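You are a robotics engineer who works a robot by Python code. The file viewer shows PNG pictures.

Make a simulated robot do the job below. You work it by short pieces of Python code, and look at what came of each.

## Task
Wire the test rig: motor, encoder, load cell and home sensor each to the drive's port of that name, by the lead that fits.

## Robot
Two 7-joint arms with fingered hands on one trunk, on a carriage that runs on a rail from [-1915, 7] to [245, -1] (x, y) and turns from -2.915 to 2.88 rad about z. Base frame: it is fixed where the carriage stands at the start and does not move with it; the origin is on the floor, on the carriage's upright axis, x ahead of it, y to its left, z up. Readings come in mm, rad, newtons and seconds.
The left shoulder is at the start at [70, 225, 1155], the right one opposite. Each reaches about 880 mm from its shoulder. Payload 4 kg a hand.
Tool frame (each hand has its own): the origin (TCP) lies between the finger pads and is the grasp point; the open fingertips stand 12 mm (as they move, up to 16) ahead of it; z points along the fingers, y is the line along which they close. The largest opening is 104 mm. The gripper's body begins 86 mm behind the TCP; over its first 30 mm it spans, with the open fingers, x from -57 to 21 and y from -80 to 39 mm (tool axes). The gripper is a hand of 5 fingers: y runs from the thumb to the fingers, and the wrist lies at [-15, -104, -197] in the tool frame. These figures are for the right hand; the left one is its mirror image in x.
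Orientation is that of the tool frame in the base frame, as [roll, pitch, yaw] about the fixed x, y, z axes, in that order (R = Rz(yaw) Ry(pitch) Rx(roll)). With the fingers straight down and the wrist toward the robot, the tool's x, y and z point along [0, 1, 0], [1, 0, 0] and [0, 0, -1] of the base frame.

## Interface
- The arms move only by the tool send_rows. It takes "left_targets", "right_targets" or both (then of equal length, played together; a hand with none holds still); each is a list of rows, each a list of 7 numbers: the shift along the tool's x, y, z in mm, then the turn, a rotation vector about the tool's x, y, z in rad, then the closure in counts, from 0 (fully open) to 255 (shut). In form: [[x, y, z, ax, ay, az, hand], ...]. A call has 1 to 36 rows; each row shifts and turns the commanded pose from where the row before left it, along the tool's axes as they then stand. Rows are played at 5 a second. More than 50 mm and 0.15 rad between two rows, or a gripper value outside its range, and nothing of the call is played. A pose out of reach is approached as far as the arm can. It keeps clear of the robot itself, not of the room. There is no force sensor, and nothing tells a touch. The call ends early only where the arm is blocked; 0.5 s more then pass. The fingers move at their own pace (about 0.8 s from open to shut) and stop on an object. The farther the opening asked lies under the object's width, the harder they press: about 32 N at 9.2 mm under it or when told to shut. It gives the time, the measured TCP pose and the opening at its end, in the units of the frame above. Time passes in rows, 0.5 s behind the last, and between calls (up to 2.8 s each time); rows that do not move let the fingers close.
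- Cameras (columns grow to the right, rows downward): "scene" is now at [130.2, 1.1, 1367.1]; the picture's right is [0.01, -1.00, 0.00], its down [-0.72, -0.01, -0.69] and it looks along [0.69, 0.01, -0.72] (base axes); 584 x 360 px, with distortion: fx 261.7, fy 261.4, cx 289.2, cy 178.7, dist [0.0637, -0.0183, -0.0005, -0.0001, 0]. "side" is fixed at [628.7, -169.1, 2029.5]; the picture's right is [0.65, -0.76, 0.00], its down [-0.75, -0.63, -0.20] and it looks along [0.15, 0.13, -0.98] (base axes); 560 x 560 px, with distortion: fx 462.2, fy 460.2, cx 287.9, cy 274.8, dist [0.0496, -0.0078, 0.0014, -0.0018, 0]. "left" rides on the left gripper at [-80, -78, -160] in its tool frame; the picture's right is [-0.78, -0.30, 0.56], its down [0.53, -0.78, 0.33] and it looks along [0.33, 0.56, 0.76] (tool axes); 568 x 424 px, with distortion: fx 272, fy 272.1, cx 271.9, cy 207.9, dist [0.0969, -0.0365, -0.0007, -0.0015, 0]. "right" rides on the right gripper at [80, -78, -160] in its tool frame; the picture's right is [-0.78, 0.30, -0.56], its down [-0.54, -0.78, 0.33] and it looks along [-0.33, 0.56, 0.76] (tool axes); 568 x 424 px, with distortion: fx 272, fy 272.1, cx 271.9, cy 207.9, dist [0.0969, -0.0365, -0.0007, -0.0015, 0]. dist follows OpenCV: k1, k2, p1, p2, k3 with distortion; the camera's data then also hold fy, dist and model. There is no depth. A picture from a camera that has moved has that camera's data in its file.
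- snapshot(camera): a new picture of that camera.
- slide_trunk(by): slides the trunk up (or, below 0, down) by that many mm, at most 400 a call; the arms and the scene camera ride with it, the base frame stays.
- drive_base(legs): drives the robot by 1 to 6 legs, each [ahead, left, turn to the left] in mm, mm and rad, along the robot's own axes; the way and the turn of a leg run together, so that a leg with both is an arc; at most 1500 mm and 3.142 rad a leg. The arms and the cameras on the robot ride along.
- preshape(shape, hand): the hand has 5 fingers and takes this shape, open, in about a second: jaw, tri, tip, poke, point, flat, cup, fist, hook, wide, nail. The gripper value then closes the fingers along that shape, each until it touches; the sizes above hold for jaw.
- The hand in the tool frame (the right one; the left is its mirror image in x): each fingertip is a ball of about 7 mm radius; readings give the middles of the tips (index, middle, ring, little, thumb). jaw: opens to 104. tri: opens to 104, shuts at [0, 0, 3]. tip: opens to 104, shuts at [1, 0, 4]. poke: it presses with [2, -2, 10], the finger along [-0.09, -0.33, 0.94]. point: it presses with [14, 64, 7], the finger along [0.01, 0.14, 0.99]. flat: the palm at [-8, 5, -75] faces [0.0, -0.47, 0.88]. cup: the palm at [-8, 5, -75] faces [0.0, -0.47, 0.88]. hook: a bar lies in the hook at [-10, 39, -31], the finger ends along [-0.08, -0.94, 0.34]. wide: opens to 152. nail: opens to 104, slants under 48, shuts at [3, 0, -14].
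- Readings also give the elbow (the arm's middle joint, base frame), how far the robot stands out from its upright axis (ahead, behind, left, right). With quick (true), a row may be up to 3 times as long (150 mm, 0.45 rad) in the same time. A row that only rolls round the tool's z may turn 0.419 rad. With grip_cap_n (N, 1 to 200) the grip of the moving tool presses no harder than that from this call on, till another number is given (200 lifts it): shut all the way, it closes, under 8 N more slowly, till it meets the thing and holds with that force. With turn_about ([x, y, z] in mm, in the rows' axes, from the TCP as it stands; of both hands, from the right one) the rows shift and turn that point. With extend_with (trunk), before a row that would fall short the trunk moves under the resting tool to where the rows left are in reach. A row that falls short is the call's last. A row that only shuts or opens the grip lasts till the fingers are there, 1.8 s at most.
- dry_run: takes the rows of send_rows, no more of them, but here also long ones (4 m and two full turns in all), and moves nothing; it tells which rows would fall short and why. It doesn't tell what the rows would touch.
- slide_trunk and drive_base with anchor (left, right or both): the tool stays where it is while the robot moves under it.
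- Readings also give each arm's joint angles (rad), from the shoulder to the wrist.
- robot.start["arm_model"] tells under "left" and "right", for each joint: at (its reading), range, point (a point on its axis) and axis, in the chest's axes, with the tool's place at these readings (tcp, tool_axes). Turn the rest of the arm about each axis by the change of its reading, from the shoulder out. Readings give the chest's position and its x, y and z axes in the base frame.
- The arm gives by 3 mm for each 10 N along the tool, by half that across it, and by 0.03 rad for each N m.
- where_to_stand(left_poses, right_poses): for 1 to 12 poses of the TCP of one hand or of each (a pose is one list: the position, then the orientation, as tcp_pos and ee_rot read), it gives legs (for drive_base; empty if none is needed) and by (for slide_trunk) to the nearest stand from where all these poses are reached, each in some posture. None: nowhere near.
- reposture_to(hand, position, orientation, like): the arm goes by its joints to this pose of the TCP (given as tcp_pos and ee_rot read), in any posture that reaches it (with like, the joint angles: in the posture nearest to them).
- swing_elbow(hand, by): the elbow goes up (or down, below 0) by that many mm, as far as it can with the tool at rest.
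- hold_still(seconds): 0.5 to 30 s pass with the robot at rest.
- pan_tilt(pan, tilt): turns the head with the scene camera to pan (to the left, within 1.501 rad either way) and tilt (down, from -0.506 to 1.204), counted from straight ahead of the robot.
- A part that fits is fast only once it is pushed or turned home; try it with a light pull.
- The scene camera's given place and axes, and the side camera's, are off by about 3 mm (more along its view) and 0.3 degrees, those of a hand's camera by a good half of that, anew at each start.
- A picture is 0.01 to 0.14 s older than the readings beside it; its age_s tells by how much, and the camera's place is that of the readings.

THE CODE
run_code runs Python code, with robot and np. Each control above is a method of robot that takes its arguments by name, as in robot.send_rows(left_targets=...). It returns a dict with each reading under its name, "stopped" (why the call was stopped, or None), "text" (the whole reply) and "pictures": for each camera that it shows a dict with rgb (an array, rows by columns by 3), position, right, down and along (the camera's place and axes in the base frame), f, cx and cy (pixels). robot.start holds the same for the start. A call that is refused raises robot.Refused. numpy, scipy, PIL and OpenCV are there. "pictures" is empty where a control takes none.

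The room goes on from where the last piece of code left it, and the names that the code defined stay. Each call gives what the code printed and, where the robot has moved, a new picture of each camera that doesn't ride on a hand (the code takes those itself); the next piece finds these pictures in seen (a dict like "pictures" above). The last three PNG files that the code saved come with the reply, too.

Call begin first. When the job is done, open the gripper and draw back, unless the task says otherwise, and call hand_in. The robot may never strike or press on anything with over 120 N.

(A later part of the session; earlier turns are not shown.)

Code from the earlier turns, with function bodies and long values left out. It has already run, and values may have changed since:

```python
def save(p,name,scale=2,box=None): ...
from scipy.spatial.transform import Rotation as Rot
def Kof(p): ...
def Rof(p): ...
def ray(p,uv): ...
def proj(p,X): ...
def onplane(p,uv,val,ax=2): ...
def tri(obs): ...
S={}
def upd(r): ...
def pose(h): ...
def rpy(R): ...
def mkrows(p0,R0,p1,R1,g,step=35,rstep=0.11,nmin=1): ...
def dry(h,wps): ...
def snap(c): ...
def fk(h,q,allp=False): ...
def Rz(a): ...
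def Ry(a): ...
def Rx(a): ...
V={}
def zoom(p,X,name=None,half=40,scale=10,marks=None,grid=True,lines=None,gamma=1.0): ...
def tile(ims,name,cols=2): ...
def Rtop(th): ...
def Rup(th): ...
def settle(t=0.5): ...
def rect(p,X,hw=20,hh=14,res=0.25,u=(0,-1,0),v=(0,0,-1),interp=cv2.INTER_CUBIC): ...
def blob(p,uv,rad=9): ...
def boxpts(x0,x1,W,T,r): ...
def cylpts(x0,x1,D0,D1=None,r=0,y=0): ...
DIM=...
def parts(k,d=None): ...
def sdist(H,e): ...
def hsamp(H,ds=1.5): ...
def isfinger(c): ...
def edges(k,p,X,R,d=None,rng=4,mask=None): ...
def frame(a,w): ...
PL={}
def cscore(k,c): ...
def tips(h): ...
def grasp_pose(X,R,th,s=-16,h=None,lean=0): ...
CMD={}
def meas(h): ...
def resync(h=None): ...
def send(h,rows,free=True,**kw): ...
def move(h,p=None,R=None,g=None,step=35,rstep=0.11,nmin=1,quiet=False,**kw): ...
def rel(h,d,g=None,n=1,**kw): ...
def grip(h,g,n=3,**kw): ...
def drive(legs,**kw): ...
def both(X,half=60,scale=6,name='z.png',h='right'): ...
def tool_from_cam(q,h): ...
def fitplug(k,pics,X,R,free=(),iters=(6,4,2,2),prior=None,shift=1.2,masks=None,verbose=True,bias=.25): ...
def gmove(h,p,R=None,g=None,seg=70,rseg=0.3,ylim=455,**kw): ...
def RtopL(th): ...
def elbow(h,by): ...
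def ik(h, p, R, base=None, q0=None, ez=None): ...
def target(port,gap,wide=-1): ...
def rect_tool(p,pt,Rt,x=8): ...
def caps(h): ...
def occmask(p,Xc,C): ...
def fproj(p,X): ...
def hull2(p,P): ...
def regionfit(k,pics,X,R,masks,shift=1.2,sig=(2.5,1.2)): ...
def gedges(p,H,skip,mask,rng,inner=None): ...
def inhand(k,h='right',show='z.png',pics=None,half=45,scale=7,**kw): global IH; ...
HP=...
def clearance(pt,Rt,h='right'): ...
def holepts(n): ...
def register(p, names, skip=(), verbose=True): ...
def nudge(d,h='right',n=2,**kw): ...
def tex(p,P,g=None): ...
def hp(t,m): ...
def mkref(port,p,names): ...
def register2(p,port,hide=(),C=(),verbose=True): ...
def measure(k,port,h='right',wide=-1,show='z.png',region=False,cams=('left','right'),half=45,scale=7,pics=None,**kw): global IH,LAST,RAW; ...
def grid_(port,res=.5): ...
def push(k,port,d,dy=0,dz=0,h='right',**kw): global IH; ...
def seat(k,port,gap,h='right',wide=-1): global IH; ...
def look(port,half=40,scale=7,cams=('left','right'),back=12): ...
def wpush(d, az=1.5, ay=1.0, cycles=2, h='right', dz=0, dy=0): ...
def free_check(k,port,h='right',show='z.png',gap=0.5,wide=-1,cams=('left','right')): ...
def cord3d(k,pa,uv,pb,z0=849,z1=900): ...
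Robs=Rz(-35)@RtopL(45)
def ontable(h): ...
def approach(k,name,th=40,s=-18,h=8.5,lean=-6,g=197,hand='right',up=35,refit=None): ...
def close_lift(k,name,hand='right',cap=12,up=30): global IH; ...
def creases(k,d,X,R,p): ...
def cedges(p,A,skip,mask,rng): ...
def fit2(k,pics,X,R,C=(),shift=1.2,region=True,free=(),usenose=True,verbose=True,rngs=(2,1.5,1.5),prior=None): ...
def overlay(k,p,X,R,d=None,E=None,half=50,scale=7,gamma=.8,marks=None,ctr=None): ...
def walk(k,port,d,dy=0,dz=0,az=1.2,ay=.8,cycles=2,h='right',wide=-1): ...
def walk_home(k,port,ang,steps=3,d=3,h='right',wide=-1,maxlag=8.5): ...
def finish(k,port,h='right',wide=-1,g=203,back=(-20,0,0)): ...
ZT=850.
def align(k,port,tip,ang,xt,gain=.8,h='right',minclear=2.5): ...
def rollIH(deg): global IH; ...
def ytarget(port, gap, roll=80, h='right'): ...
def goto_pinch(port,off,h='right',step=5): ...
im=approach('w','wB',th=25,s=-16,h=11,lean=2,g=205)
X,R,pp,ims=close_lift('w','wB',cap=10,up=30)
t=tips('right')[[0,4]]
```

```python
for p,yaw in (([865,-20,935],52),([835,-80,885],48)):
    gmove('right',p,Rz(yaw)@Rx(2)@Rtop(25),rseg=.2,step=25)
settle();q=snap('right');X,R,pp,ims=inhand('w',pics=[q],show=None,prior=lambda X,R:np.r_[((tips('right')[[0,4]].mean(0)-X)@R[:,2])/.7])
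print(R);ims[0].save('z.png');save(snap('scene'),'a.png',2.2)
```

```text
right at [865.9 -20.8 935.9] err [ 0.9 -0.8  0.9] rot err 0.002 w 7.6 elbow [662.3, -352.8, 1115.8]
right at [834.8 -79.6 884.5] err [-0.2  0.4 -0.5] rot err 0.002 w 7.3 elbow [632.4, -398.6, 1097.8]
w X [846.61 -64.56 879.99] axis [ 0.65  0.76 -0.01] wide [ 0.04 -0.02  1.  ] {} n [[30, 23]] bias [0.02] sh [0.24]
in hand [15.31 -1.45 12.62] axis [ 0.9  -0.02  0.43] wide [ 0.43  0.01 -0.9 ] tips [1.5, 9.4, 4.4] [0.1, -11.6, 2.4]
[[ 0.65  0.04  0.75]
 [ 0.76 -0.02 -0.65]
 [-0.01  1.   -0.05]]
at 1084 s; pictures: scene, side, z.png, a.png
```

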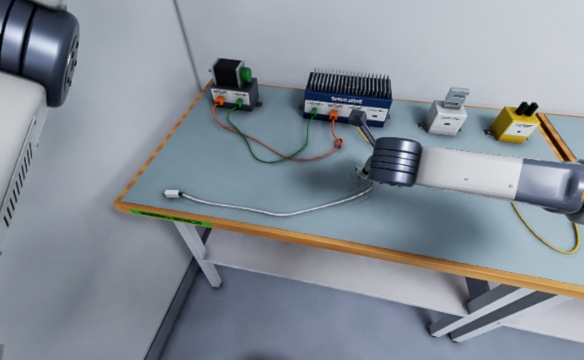

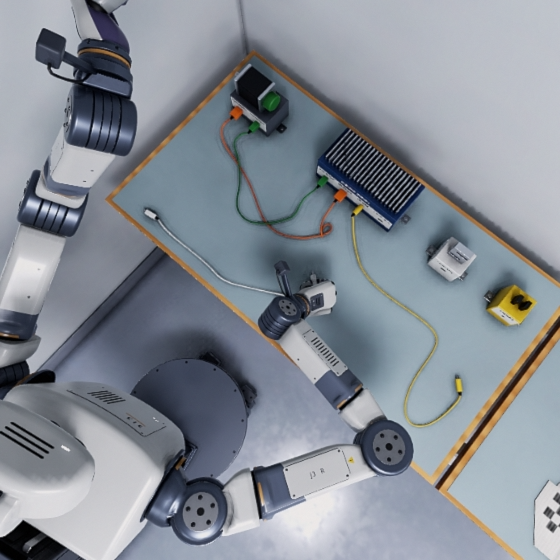

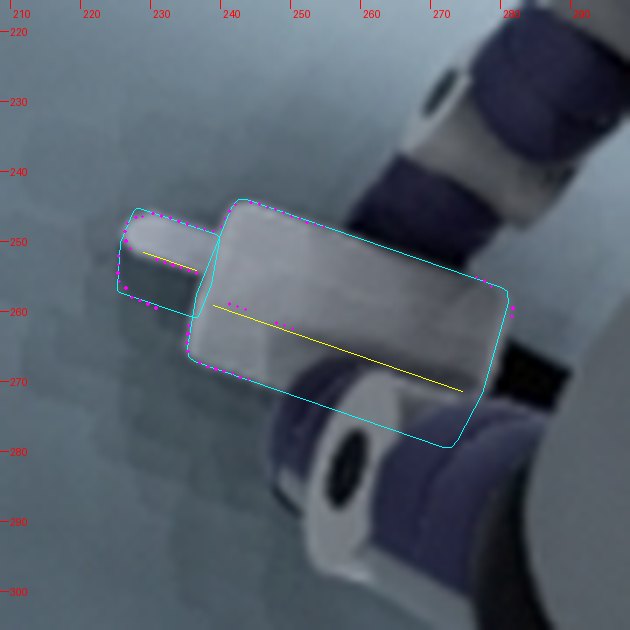

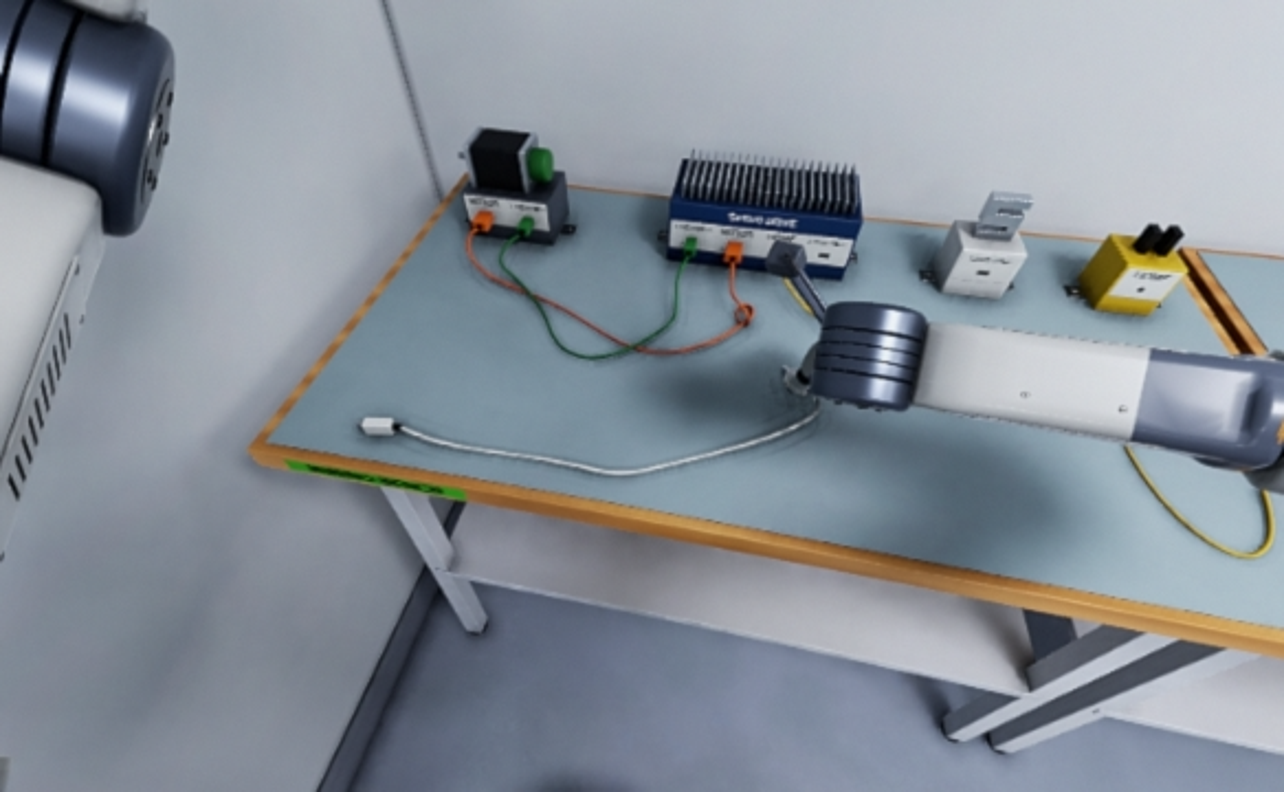

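```python
gmove('right',[845,-75,880],Rz(22)@Rx(0)@Rtop(25),rseg=.2,step=15);print(S['right_joint angles'])
move('right',[845,-75,863],step=4,free=False)
grip('right',203,n=4)
settle();q=snap('right');X,R,pp,ims=inhand('w',pics=[q],show=None,prior=ontable(8.5));PL['wB']=(X,R);print(R)
rel('right',(0,0,35),step=8)
gmove('right',[800,100,980],Rz(70)@Rtop(25),rseg=.2)
gmove('right',[715,300,905],Rz(98)@Rx(-6)@Rtop(35),rseg=.2)
settle();V['w2']=snap('right');tile([ims[0],zoom(V['w2'],[705,370,858],half=50,scale=7)],'z.png')
```

```text
right at [844.1 -75.2 881.4] err [-0.9 -0.2  1.4] rot err 0.005 w 7.0 elbow [671.2, -327.1, 1115.9]
[1.44, 0.6, -1.728, 1.88, -2.374, 1.824, -0.328]
right at [844.2 -74.9 862.9] err [-0.8  0.1 -0.1] rot err 0.003 w 7.0 elbow [677.1, -318.1, 1119.6]
right width 20.8 tips [0.7, 18.0, 4.2] [-9.1, -3.8, -47.0] [-0.4, -19.2, 2.2]
w X [862.61 -66.13 858.63] axis [0.93 0.37 0.  ] wide [ 0.08 -0.21  0.97] {} n [[57, 22]] bias [-0.1] sh [0.03]
in hand [15.96 -1.65 12.27] axis [0.91 0.01 0.42] wide [ 0.41  0.22 -0.88] tips [0.7, 18.0, 4.2] [-0.4, -19.2, 2.2]
[[ 0.93  0.08  0.36]
 [ 0.37 -0.21 -0.91]
 [ 0.    0.97 -0.22]]
right at [844.5 -73.8 897.6] err [-0.5  1.2 -0.4] rot err 0.002 w 20.8 elbow [674.4, -324.9, 1137.6]
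right at [799.7 100.4 980.6] err [-0.3  0.4  0.6] rot err 0.002 w 20.8 elbow [686.9, -274.9, 1187.7]
right at [715.3 300.3 905.7] err [0.3 0.3 0.7] rot err 0.008 w 20.8 elbow [685.7, -145.4, 1116.0]
at 1100 s; pictures: scene, side, z.png
```

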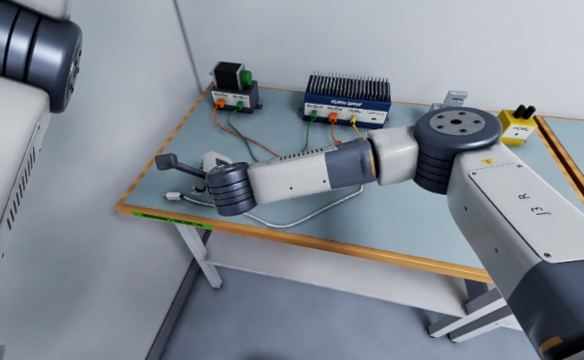

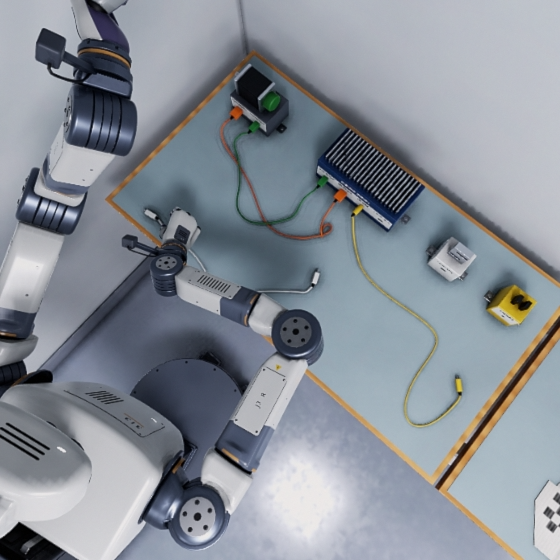

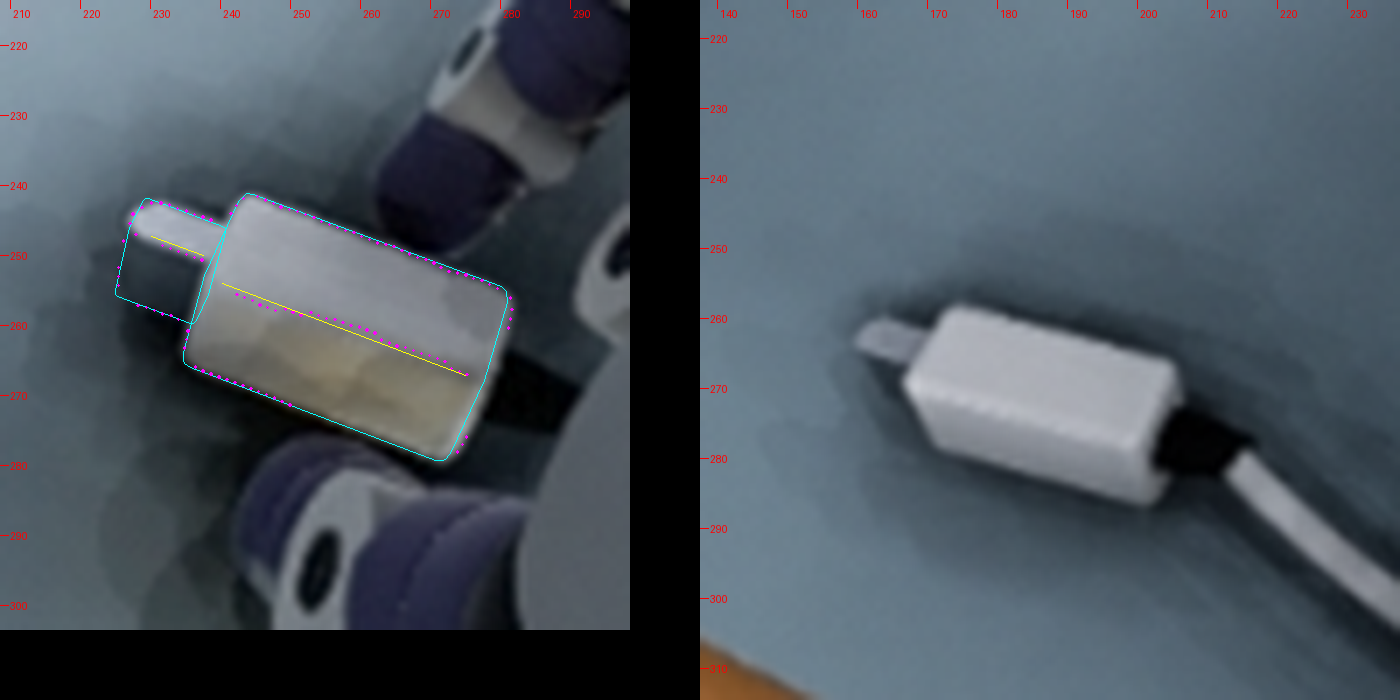

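```python
gmove('right',[690,335,900],Rz(100)@Rx(-16)@Rtop(33),rseg=.2)
settle();V['w3']=snap('right')
a=onplane(V['w2'],(170,264),ZT+16);b=onplane(V['w2'],(202.5,272),ZT+16);R=frame((a-b)/np.linalg.norm(a-b),np.array([0,0,1.]));a[2]-=8
X,R,d,pp,E=fit2('w',[V['w2'],V['w3']],a,R,caps('right'),prior=ontable(8.3));PL['wA']=(X,R);print(np.degrees(np.arctan2(R[1,0],R[0,0])),R)
tile([overlay('w',p,X,R,d,e,half=40,scale=7) for p,e in zip(pp,E)],'z.png')
```

```text
right at [688.8 334.9 901. ] err [-1.2 -0.1  1. ] rot err 0.007 w 20.8 elbow [675.0, -99.2, 1102.8]
w X [696.62 379.71 858.53] axis [-0.15  0.99 -0.01] wide [-0.07  0.    1.  ] {} n [[61, 14], [53, 14]] bias [0.14 0.08] sh [0.22 0.28]
98.35196695868873 [[-0.15 -0.07  0.99]
 [ 0.99  0.    0.15]
 [-0.01  1.    0.07]]
at 1101 s; pictures: scene, side, z.png
```

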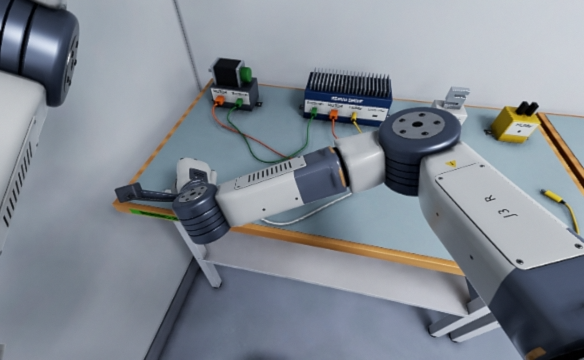

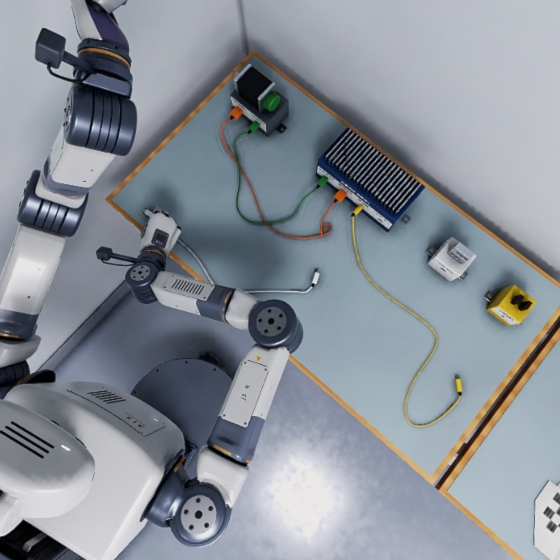

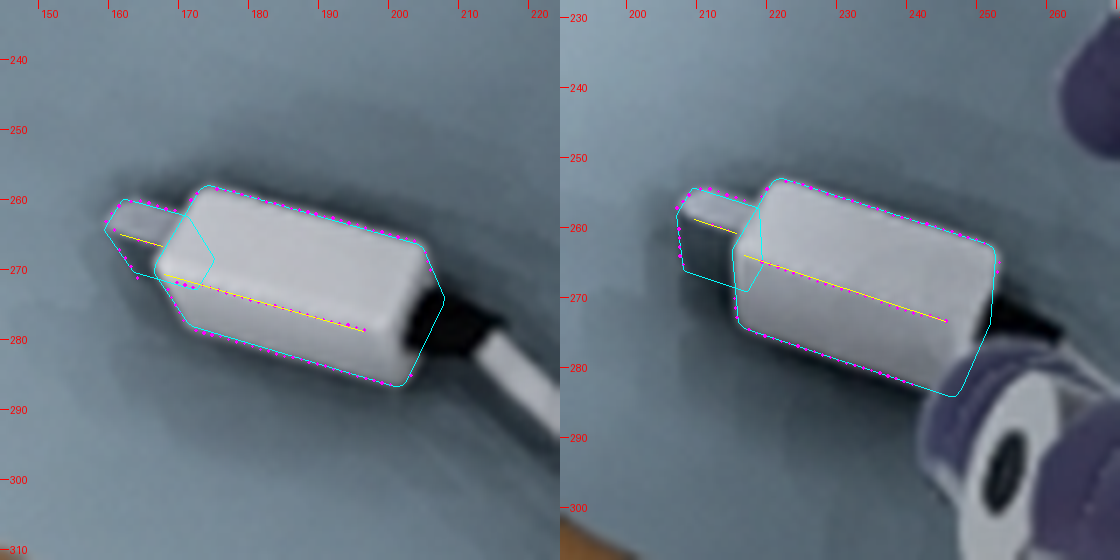

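```python
im=approach('w','wA',th=37,s=-18.5,h=10,lean=-10,g=207)
X,R,pp,ims=close_lift('w','wA',cap=12,up=30);t=tips('right')[[0,4]];print((t-X)@R)
tile([im]+ims,'z.png');pt,Rt=target('dL',24);print(clearance(pt,Rt))
```

```text
right at [699.5 361.  898.1] err [0.35 1.57 0.58] rot err 0.004 w 19.0 elbow [665.7, -95.7, 1069.5]
[1.326, -0.094, -1.717, 1.553, -2.829, 1.131, -0.932]
right at [699.  359.4 871.3] err [-0.15 -0.03  0.78] rot err 0.004 w 19.0 elbow [663.0, -93.6, 1071.6]
right at [696.7 358.6 864.4] err [-2.45 -0.83  1.88] rot err 0.004 w 18.9 elbow [663.7, -85.5, 1077.9]
tips in plug frame [[-18.56   4.58  14.59]
 [-18.39   1.32 -19.35]] heights [14.33  8.81]
right width 7.9 tips [1.9, 9.0, 3.9] [-8.9, -2.8, -57.2] [1.9, -11.9, 3.3]
right at [697.6 358.8 892.7] err [-1.55 -0.63  0.18] rot err 0.006 w 7.2 elbow [664.3, -96.9, 1064.5]
w X [693.29 380.21 886.14] axis [-0.18  0.98 -0.05] wide [-0.18  0.01  0.98] {} n [[28, 12]] bias [0.06] sh [0.26]
in hand [13.63 -3.54 17.62] axis [ 0.77 -0.04  0.63] wide [ 0.63 -0.   -0.77] tips [1.1, 10.3, 4.2] [0.7, -13.2, 3.0]
[[-19.03   2.75  11.86]
 [-19.16   3.57 -11.66]]
1.9893518980127283
at 1108 s; pictures: scene, side, z.png
```

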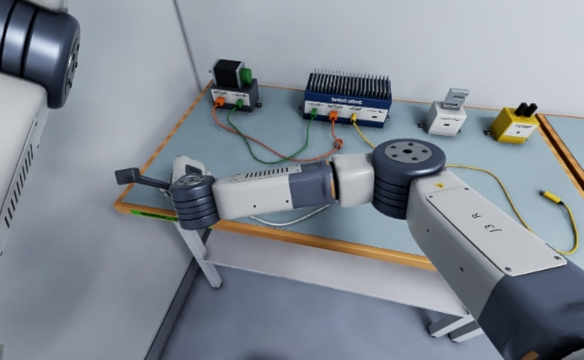

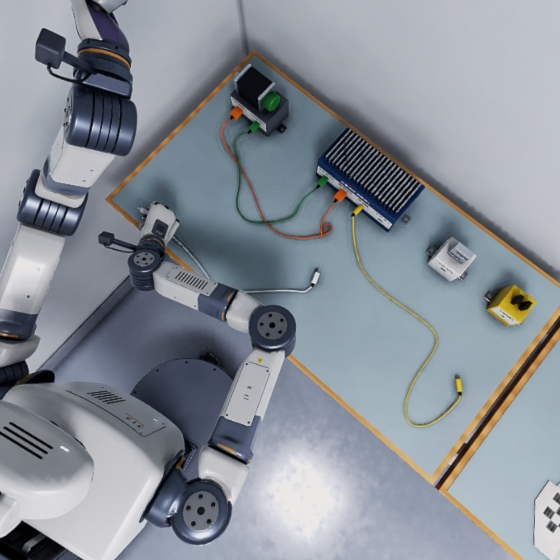

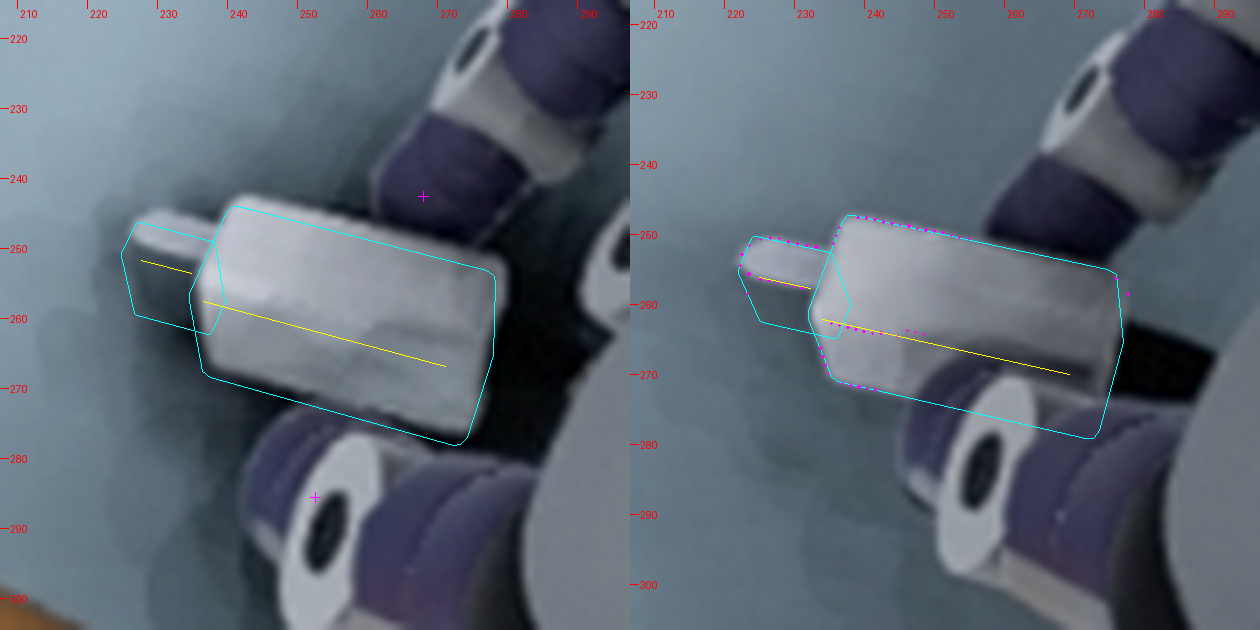

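```python
pt,Rt=target('dL',40)
p0,R0=CMD['right'];w=Rot.from_matrix(R0.T@Rt).as_rotvec();Ri=lambda f:R0@Rot.from_rotvec(w*f).as_matrix()
gmove('right',[780,300,960],Ri(.1),rseg=.2,step=25)
gmove('right',[870,170,1010],Ri(.3),rseg=.2,step=25)
gmove('right',[930,20,1010],Ri(.55),rseg=.2,step=25)
gmove('right',[960,-90,970],Ri(.85),rseg=.2,step=25)
settle();save(snap('scene'),'a.png',2.2);print(S['right_width'])
```

```text
right at [780.3 301.4 959. ] err [ 0.3  1.4 -1. ] rot err 0.004 w 7.2 elbow [689.1, -168.3, 1086.1]
right at [ 871.6  168.4 1009.1] err [ 1.6 -1.6 -0.9] rot err 0.005 w 7.3 elbow [677.6, -292.0, 1082.0]
right at [ 930.    19.  1011.1] err [ 0.  -1.   1.1] rot err 0.005 w 7.2 elbow [628.8, -392.2, 1075.6]
right at [960.  -89.2 969.9] err [ 0.   0.8 -0.1] rot err 0.003 w 8.3 elbow [584.6, -441.8, 1058.2]
8.3
at 1120 s; pictures: scene, side, a.png
```

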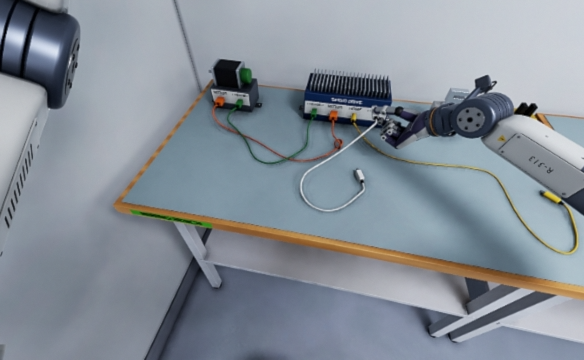

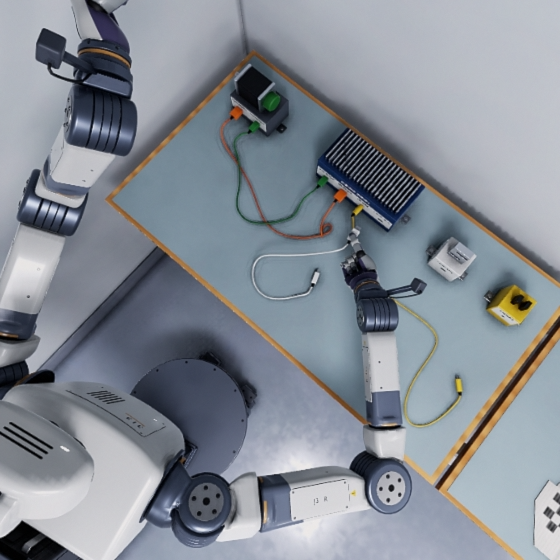

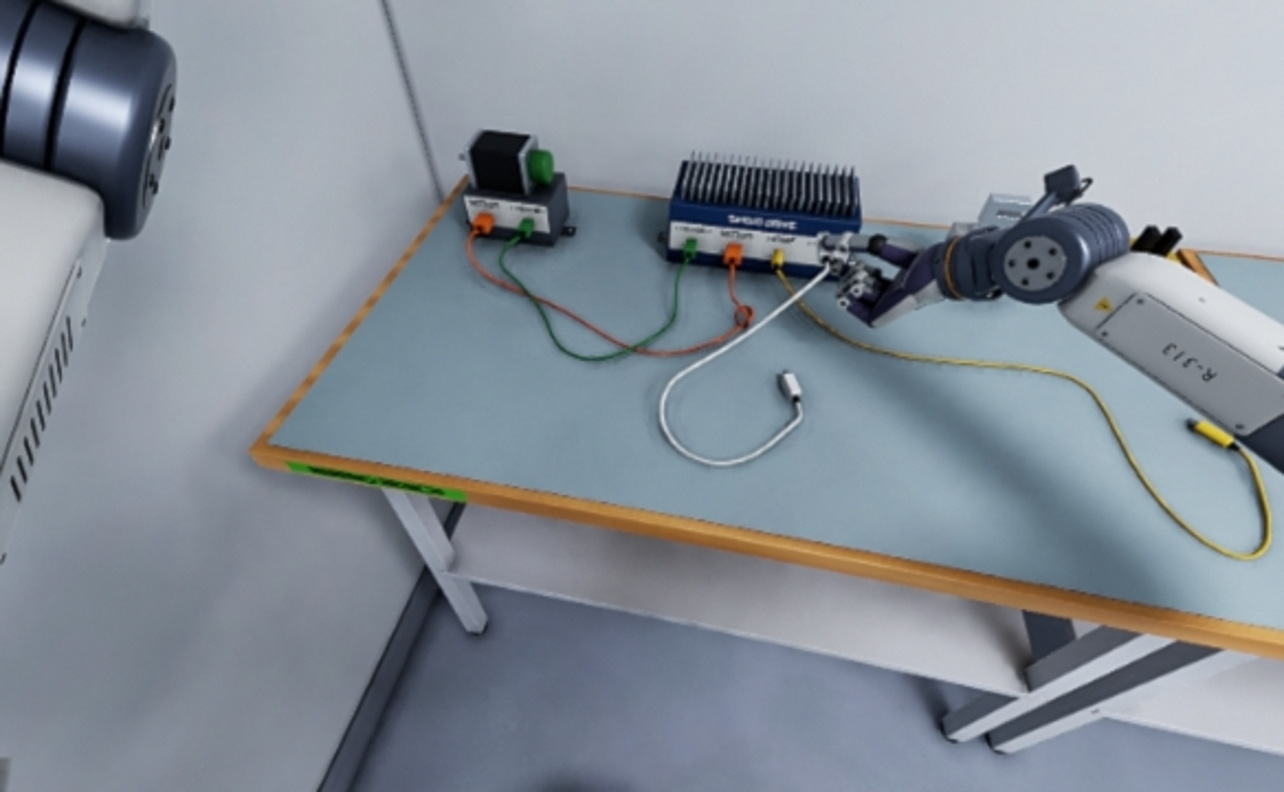

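```python
gmove('left',[880,290,1400],RtopL(85),rseg=.2)
gmove('left',[920,220,1250],RtopL(70),rseg=.2)
gmove('left',[980,110,1080],Rz(-25)@RtopL(52),rseg=.2)
drive([[0,0,-.17]],anchor='both');print(S['left_elbow'],S['right_elbow'])
gmove('left',[1005,15,990],Robs,rseg=.2)
gmove('right',pt+[0,0,25],Rt,rseg=.2,step=15)
X,R,pp,ims=inhand('w',half=35,scale=9);t=tips('right')[[0,4]];print((t-X)@R,S['right_width'])
pt,Rt=target('dL',24);H=pt+HP@Rt.T;print(clearance(pt,Rt),H[H[:,2]<ZT+10].round(0))
save(pp[1],'a.png',2)
```

```text
left at [ 879.9  289.5 1398.8] err [-0.1 -0.5 -1.2] rot err 0.003 w 22.2 elbow [584.0, 366.0, 1155.5]
left at [ 918.5  219.7 1249.7] err [-1.5 -0.3 -0.3] rot err 0.003 w 22.2 elbow [593.5, 320.8, 1096.8]
left at [ 981.1  110.9 1077.8] err [ 1.1  0.9 -2.2] rot err 0.004 w 22.2 elbow [587.7, 287.1, 1044.2]
[241.1, -1.5, 0.019] [766.0, 2381.0, 371.0, 508.0]
[614.4, 300.4, 1026.3] [570.3, -425.9, 1043.2]
left at [1006.2   15.1  989.8] err [ 1.2  0.1 -0.2] rot err 0.007 w 22.2 elbow [619.0, 241.5, 1014.1]
right at [1005.7 -108.6  914.3] err [-0.86  0.26 -0.49] rot err 0.004 w 6.7 elbow [583.7, -388.6, 1022.2]
w X [1030.11 -103.27  916.68] axis [ 1.   -0.09 -0.03] wide [-0.09 -0.99 -0.06] {} n [[44, 16], [29, 22]] bias [ 0.04 -0.12] sh [1.29 1.3 ]
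in hand [14.77 -2.96 19.39] axis [ 0.82 -0.    0.57] wide [ 0.57  0.06 -0.82] tips [1.2, 9.6, 4.1] [1.1, -11.8, 3.2]
[[-20.47   5.54  12.43]
 [-20.98   4.9   -8.98]] 6.7
3.916645013925745 [[1002. -146.  858.]
 [ 980. -189.  857.]
 [ 965. -175.  854.]
 [ 953. -162.  854.]
 [ 941. -149.  856.]
 [ 994. -134.  858.]
 [ 979. -127.  858.]
 [ 962. -123.  858.]]
at 1136 s; pictures: scene, side, z.png, a.png
```

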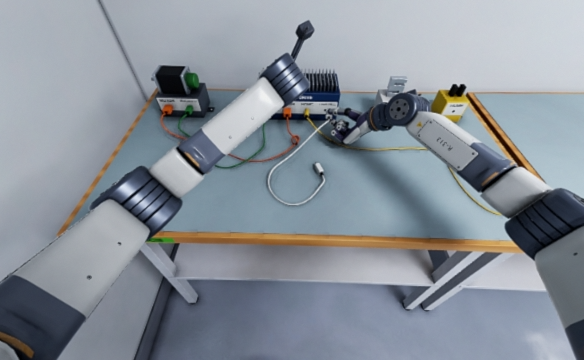

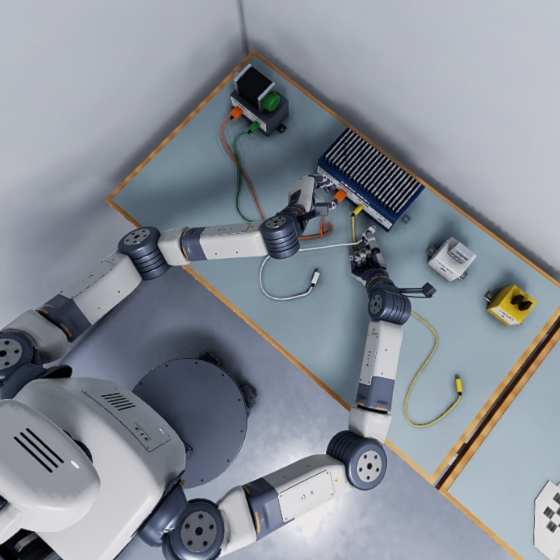

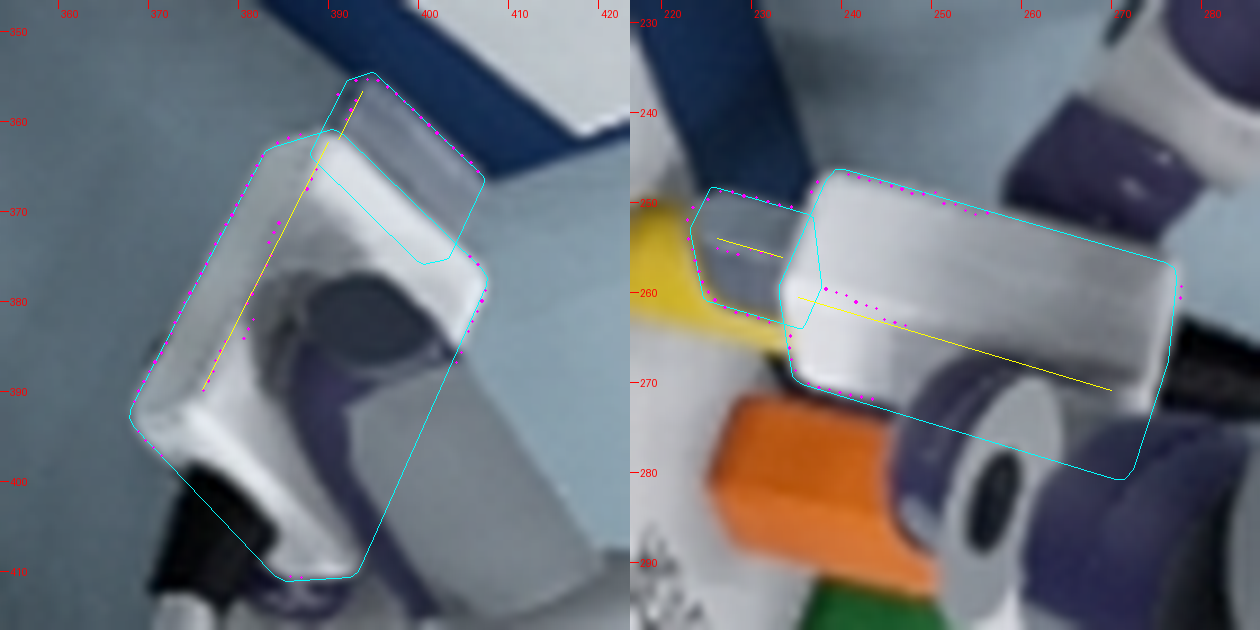

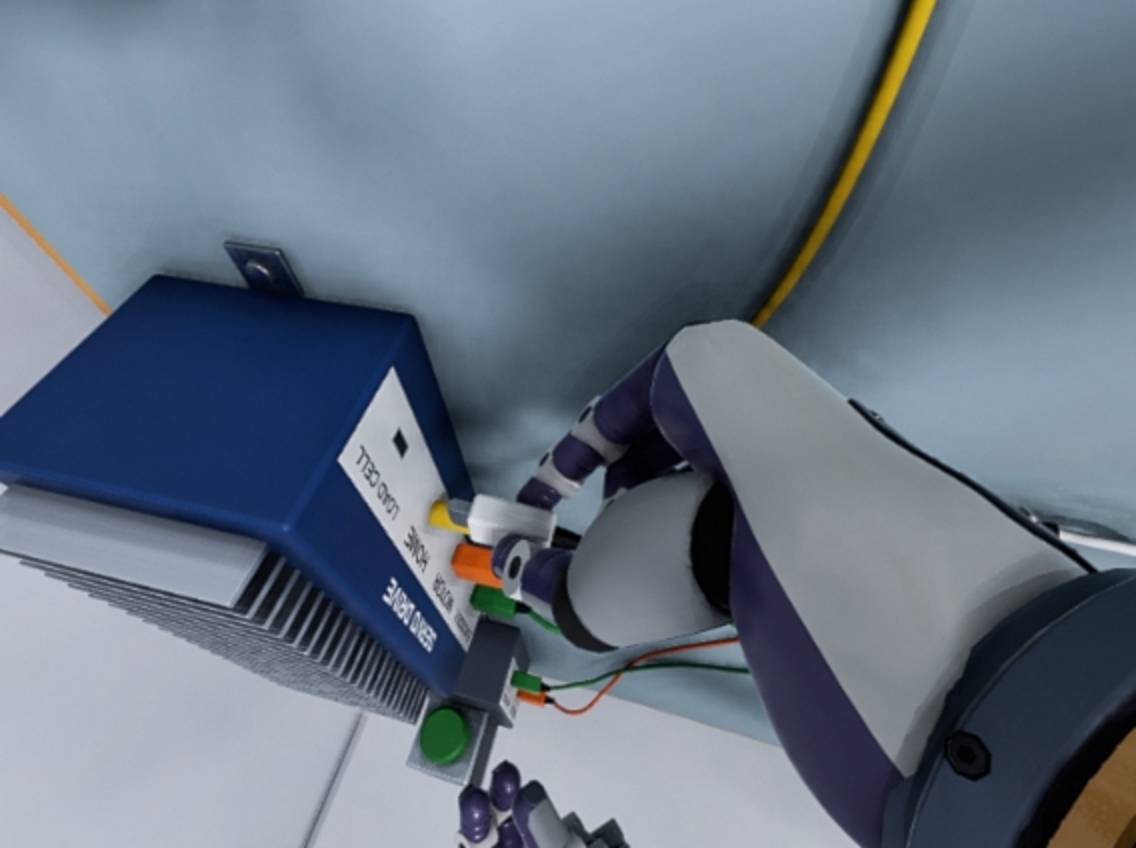

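```python
for uv in [(378,162),(400,130),(430,70),(460,5)]: print(onplane(pp[1],uv,ZT+2.5).round(0))
q=snap('side')
for uv in [(353,235),(355,248),(362,268),(370,280)]: print(onplane(q,uv,ZT+2.5).round(0))
gmove('right',pt+[4,0,12],Rt,rseg=.1,step=6,free=False)
tip,ang,ims=measure('w','dL',half=40,scale=8,region=True)
```

```text
[ 946. -154.  852.]
[ 940. -179.  852.]
[ 938. -212.  852.]
[ 936. -237.  852.]
[1009.  -73.  852.]
[984. -99. 852.]
[ 954. -147.  852.]
[ 942. -183.  852.]
right at [1026.8 -110.2  902.4] err [1.61 1.49 0.31] rot err 0.004 w 6.7 elbow [598.3, -364.3, 1024.5]
 reg [-2.76 -2.2  -0.33] ncc 0.93 seen 0.89
 reg [-0.53  0.14 -0.42] ncc 0.90 seen 0.96
TIP off port (x,y,z) [-11.58  -1.97  13.75] gap 20.6 roll,pitch,yaw [-0.25 -0.34  0.27] IH [15.5  -4.53 17.3 ] tips [1.2, 9.6, 4.1] [1.1, -11.8, 3.2] n [77, 63]
at 1138 s; pictures: scene, side, z.png
```

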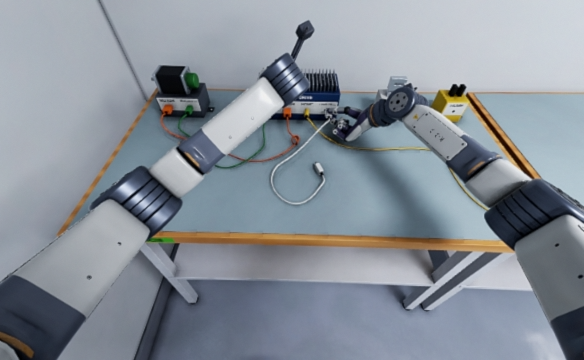

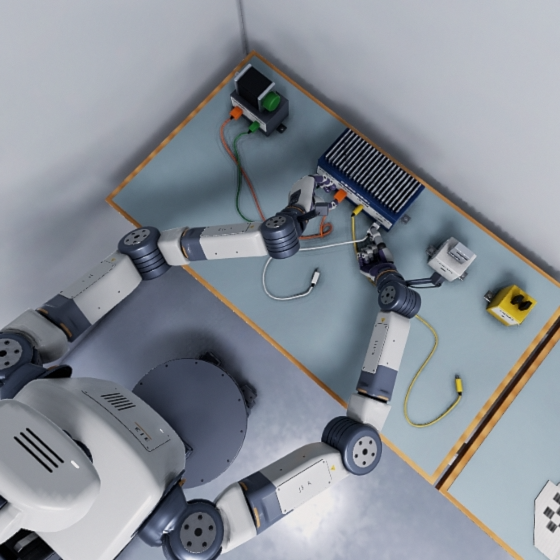

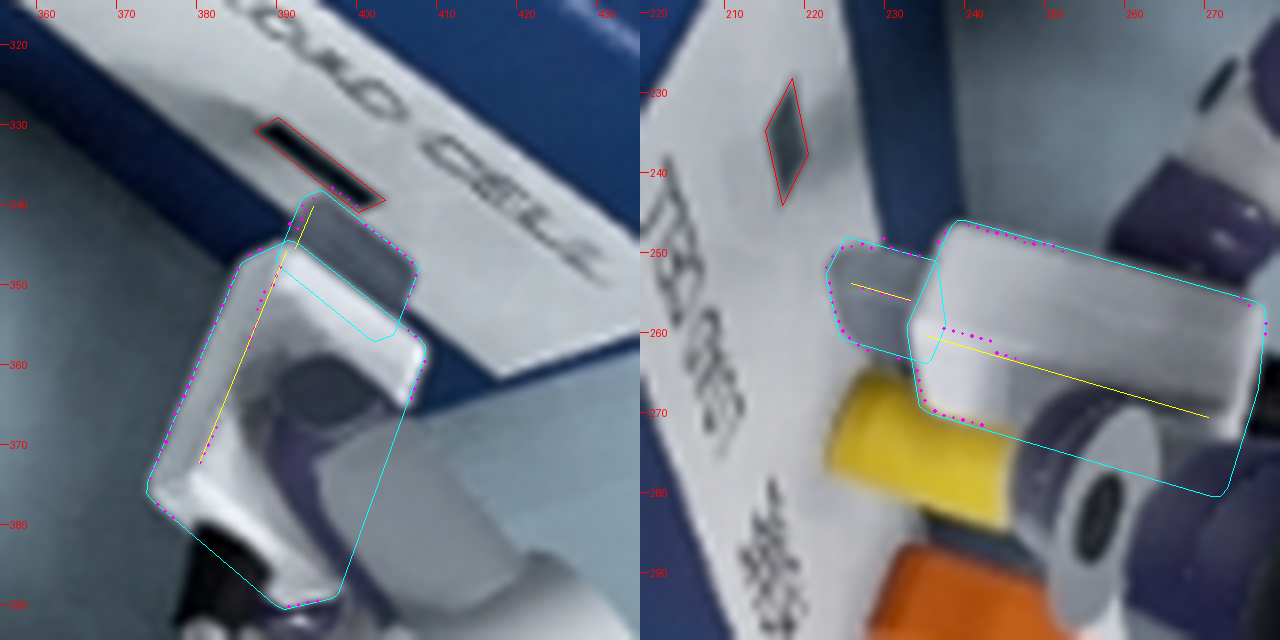

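```python
bias=np.array([-1.3,1.6,0])
align('w','dL',tip,ang-bias,-5,gain=1,minclear=3)
tip,ang,ims=measure('w','dL',half=40,scale=8,region=True);print(pose('right')[0]-CMD['right'][0])
align('w','dL',tip,ang-bias,-2.5,gain=.5,minclear=3)
tip,ang,ims2=measure('w','dL',half=40,scale=8,region=True)
tile(ims+ims2,'z.png');print(pose('right')[0]-CMD['right'][0])
```

```text
clear 6.4
 reg [-2.68 -2.25 -0.39] ncc 0.94 seen 0.91
 reg [-0.06 -0.31 -0.66] ncc 0.89 seen 0.90
TIP off port (x,y,z) [-4.57 -0.97 -0.86] gap 13.5 roll,pitch,yaw [ 1.35  4.53 -0.22] IH [16.41 -4.08 16.81] tips [1.2, 9.6, 4.1] [1.6, -12.5, 3.1] n [68, 64]
[1.77 0.28 1.49]
clear 6.5
 reg [-3.21 -1.89  0.37] ncc 0.82 seen 0.86
 reg [-0.28 -0.32 -0.26] ncc 0.80 seen 0.83
TIP off port (x,y,z) [-3.03  0.13  0.73] gap 12.0 roll,pitch,yaw [-1.57  0.67  0.43] IH [15.96 -4.42 16.51] tips [1.2, 9.6, 4.1] [1.8, -11.8, 3.3] n [79, 69]
[ 1.02 -0.46  0.35]
at 1142 s; pictures: scene, side, z.png
```

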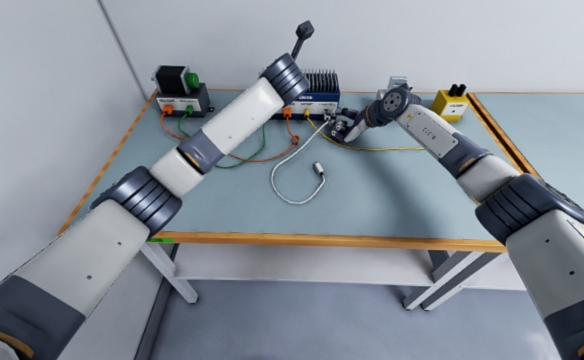

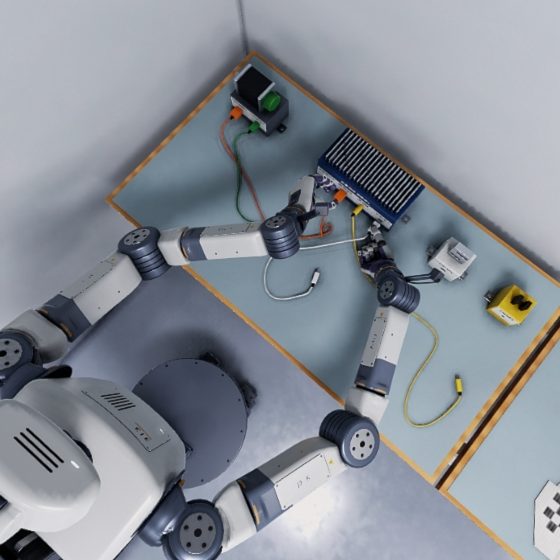

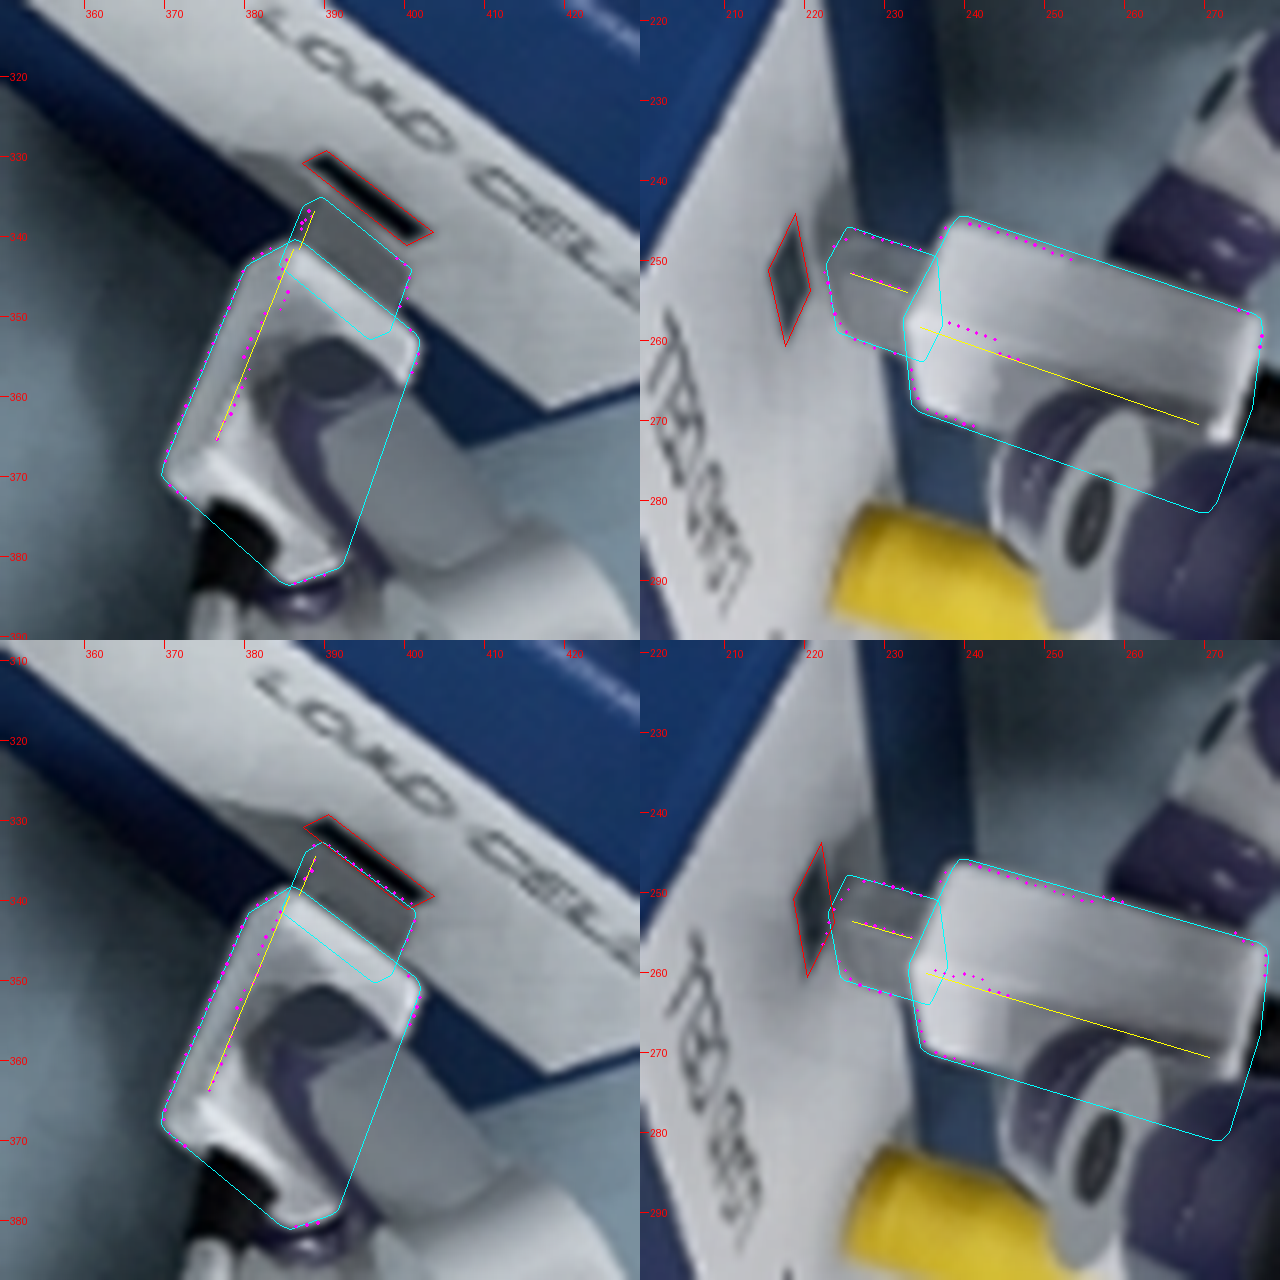

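```python
nudge((2,-.1,-.55),quiet=True)
tip,ang,ims=measure('w','dL',half=40,scale=6,region=True,show=None)
if abs(tip[1])<.8 and abs(tip[2])<.6:
    nudge((0.5,-tip[1]*.7,-tip[2]*.7),quiet=True)
    wpush(7,az=.35,ay=.35,cycles=1);seat('w','dL',5)
    tip,ang,im2=measure('w','dL',half=40,scale=6,region=True,usenose=False,show=None);ims+=im2
tile(ims,'z.png',4)
```

```text
reg [-3.2  -1.88  0.35] ncc 0.81 seen 0.83
 reg [-0.79  0.25 -0.13] ncc 0.80 seen 0.79
TIP off port (x,y,z) [-1.32  0.8   0.55] gap 10.3 roll,pitch,yaw [-0.64  0.47  0.44] IH [15.31 -4.84 16.94] tips [1.2, 9.6, 4.1] [1.8, -11.8, 3.3] n [67, 66]
lag [-0.88  0.86 -1.92] [1.2, 9.6, 4.1] [-0.5, -10.9, 1.7]
 reg [-2.61 -3.09  1.59] ncc 0.84 seen 0.73
 reg [ 0.08 -0.1  -0.87] ncc 0.76 seen 0.63
TIP off port (x,y,z) [ 2.23  0.09 -0.24] gap 6.7 roll,pitch,yaw [-2.26 -3.26  3.41] IH [12.4  -3.74 14.28] tips [1.2, 9.6, 4.1] [-0.5, -10.9, 1.7] n [49, 44]
at 1146 s; pictures: scene, side, z.png
```

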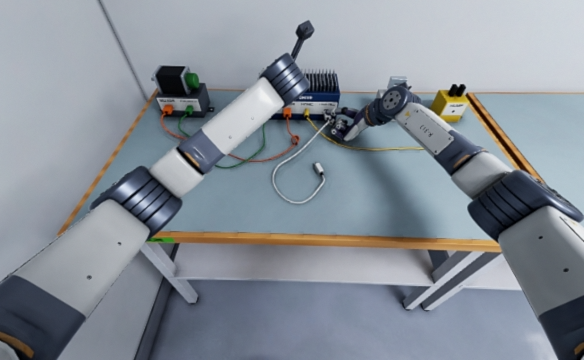

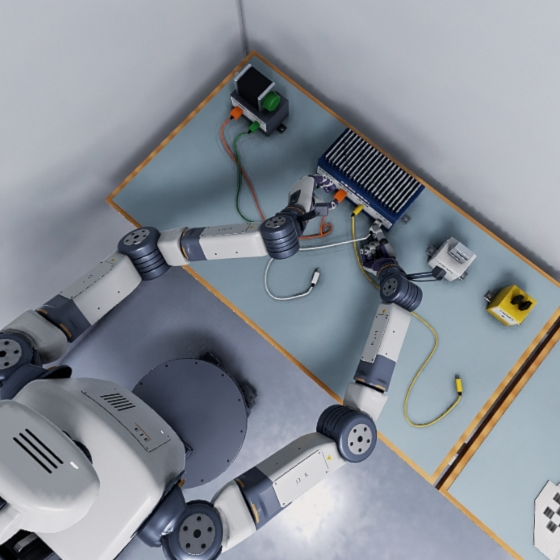

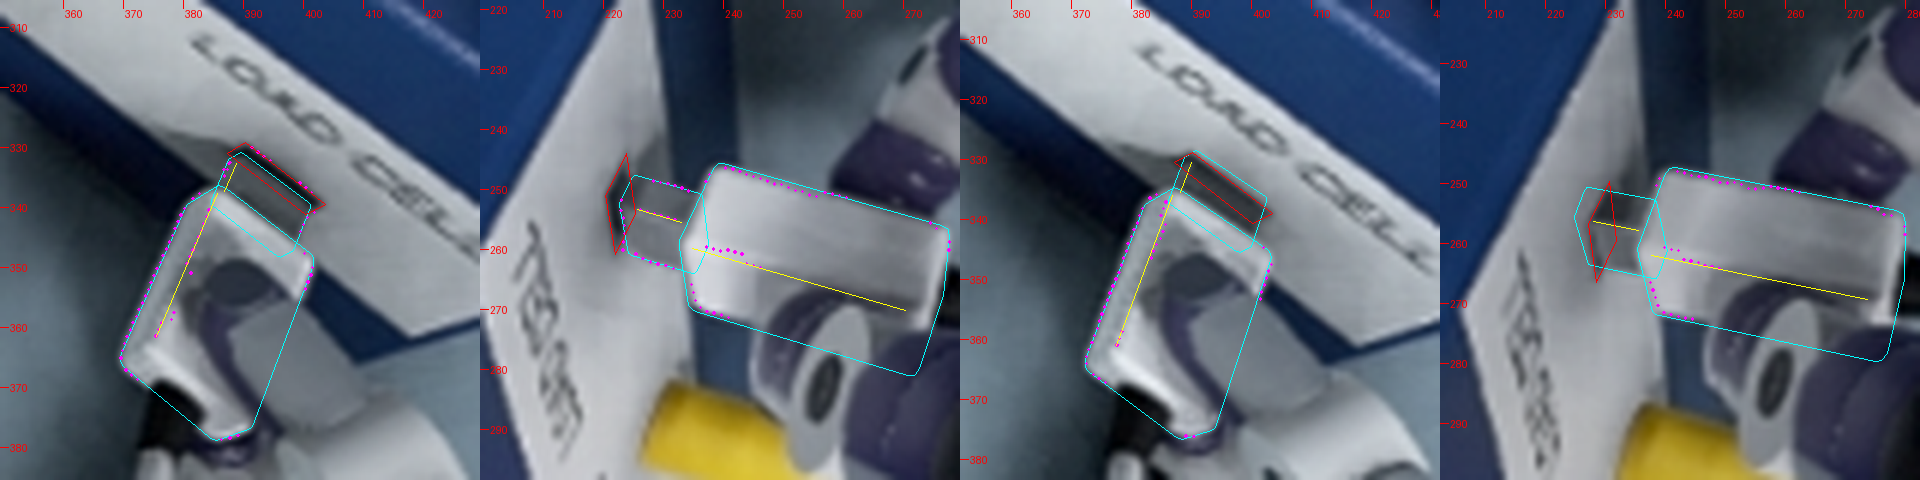

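```python
tip,ang,im=walk('w','dL',2.5,dz=2.2,dy=1.6,az=.9,ay=.7)
tip,ang,im2=walk('w','dL',2.5,dz=.4-np.clip(ang[1],-4,4)*.35,dy=np.clip(ang[2],-4,4)*.35,az=.9,ay=.7)
tile(im+im2,'z.png',4)
```

```text
lag [-0.78 -0.22  0.28] [1.2, 9.6, 4.1] [1.9, -10.8, 1.2]
 reg [-2.46 -3.13  1.37] ncc 0.81 seen 0.69
 reg [-1.03  1.16 -1.37] ncc 0.75 seen 0.63
TIP off port (x,y,z) [ 4.18 -6.34  4.58] gap 4.6 roll,pitch,yaw [ 10.55  -5.49 -10.11] IH [15.49 -5.59  9.07] tips [1.2, 9.6, 4.1] [1.9, -10.8, 1.2] n [30, 32]
lag [-2.97 -0.42 -1.62] [1.2, 9.6, 4.1] [0.9, -11.0, 2.2]
 reg [-2.51 -3.12  1.41] ncc 0.82 seen 0.64
 reg [-0.84  0.33 -0.36] ncc 0.72 seen 0.58
TIP off port (x,y,z) [ 6.54 -6.68 24.73] gap -0.7 roll,pitch,yaw [ 17.36 -49.92  -3.04] IH [ 17.86 -18.01  10.38] tips [1.2, 9.6, 4.1] [0.9, -11.0, 2.2] n [33, 36]
at 1154 s; pictures: scene, side, z.png
```

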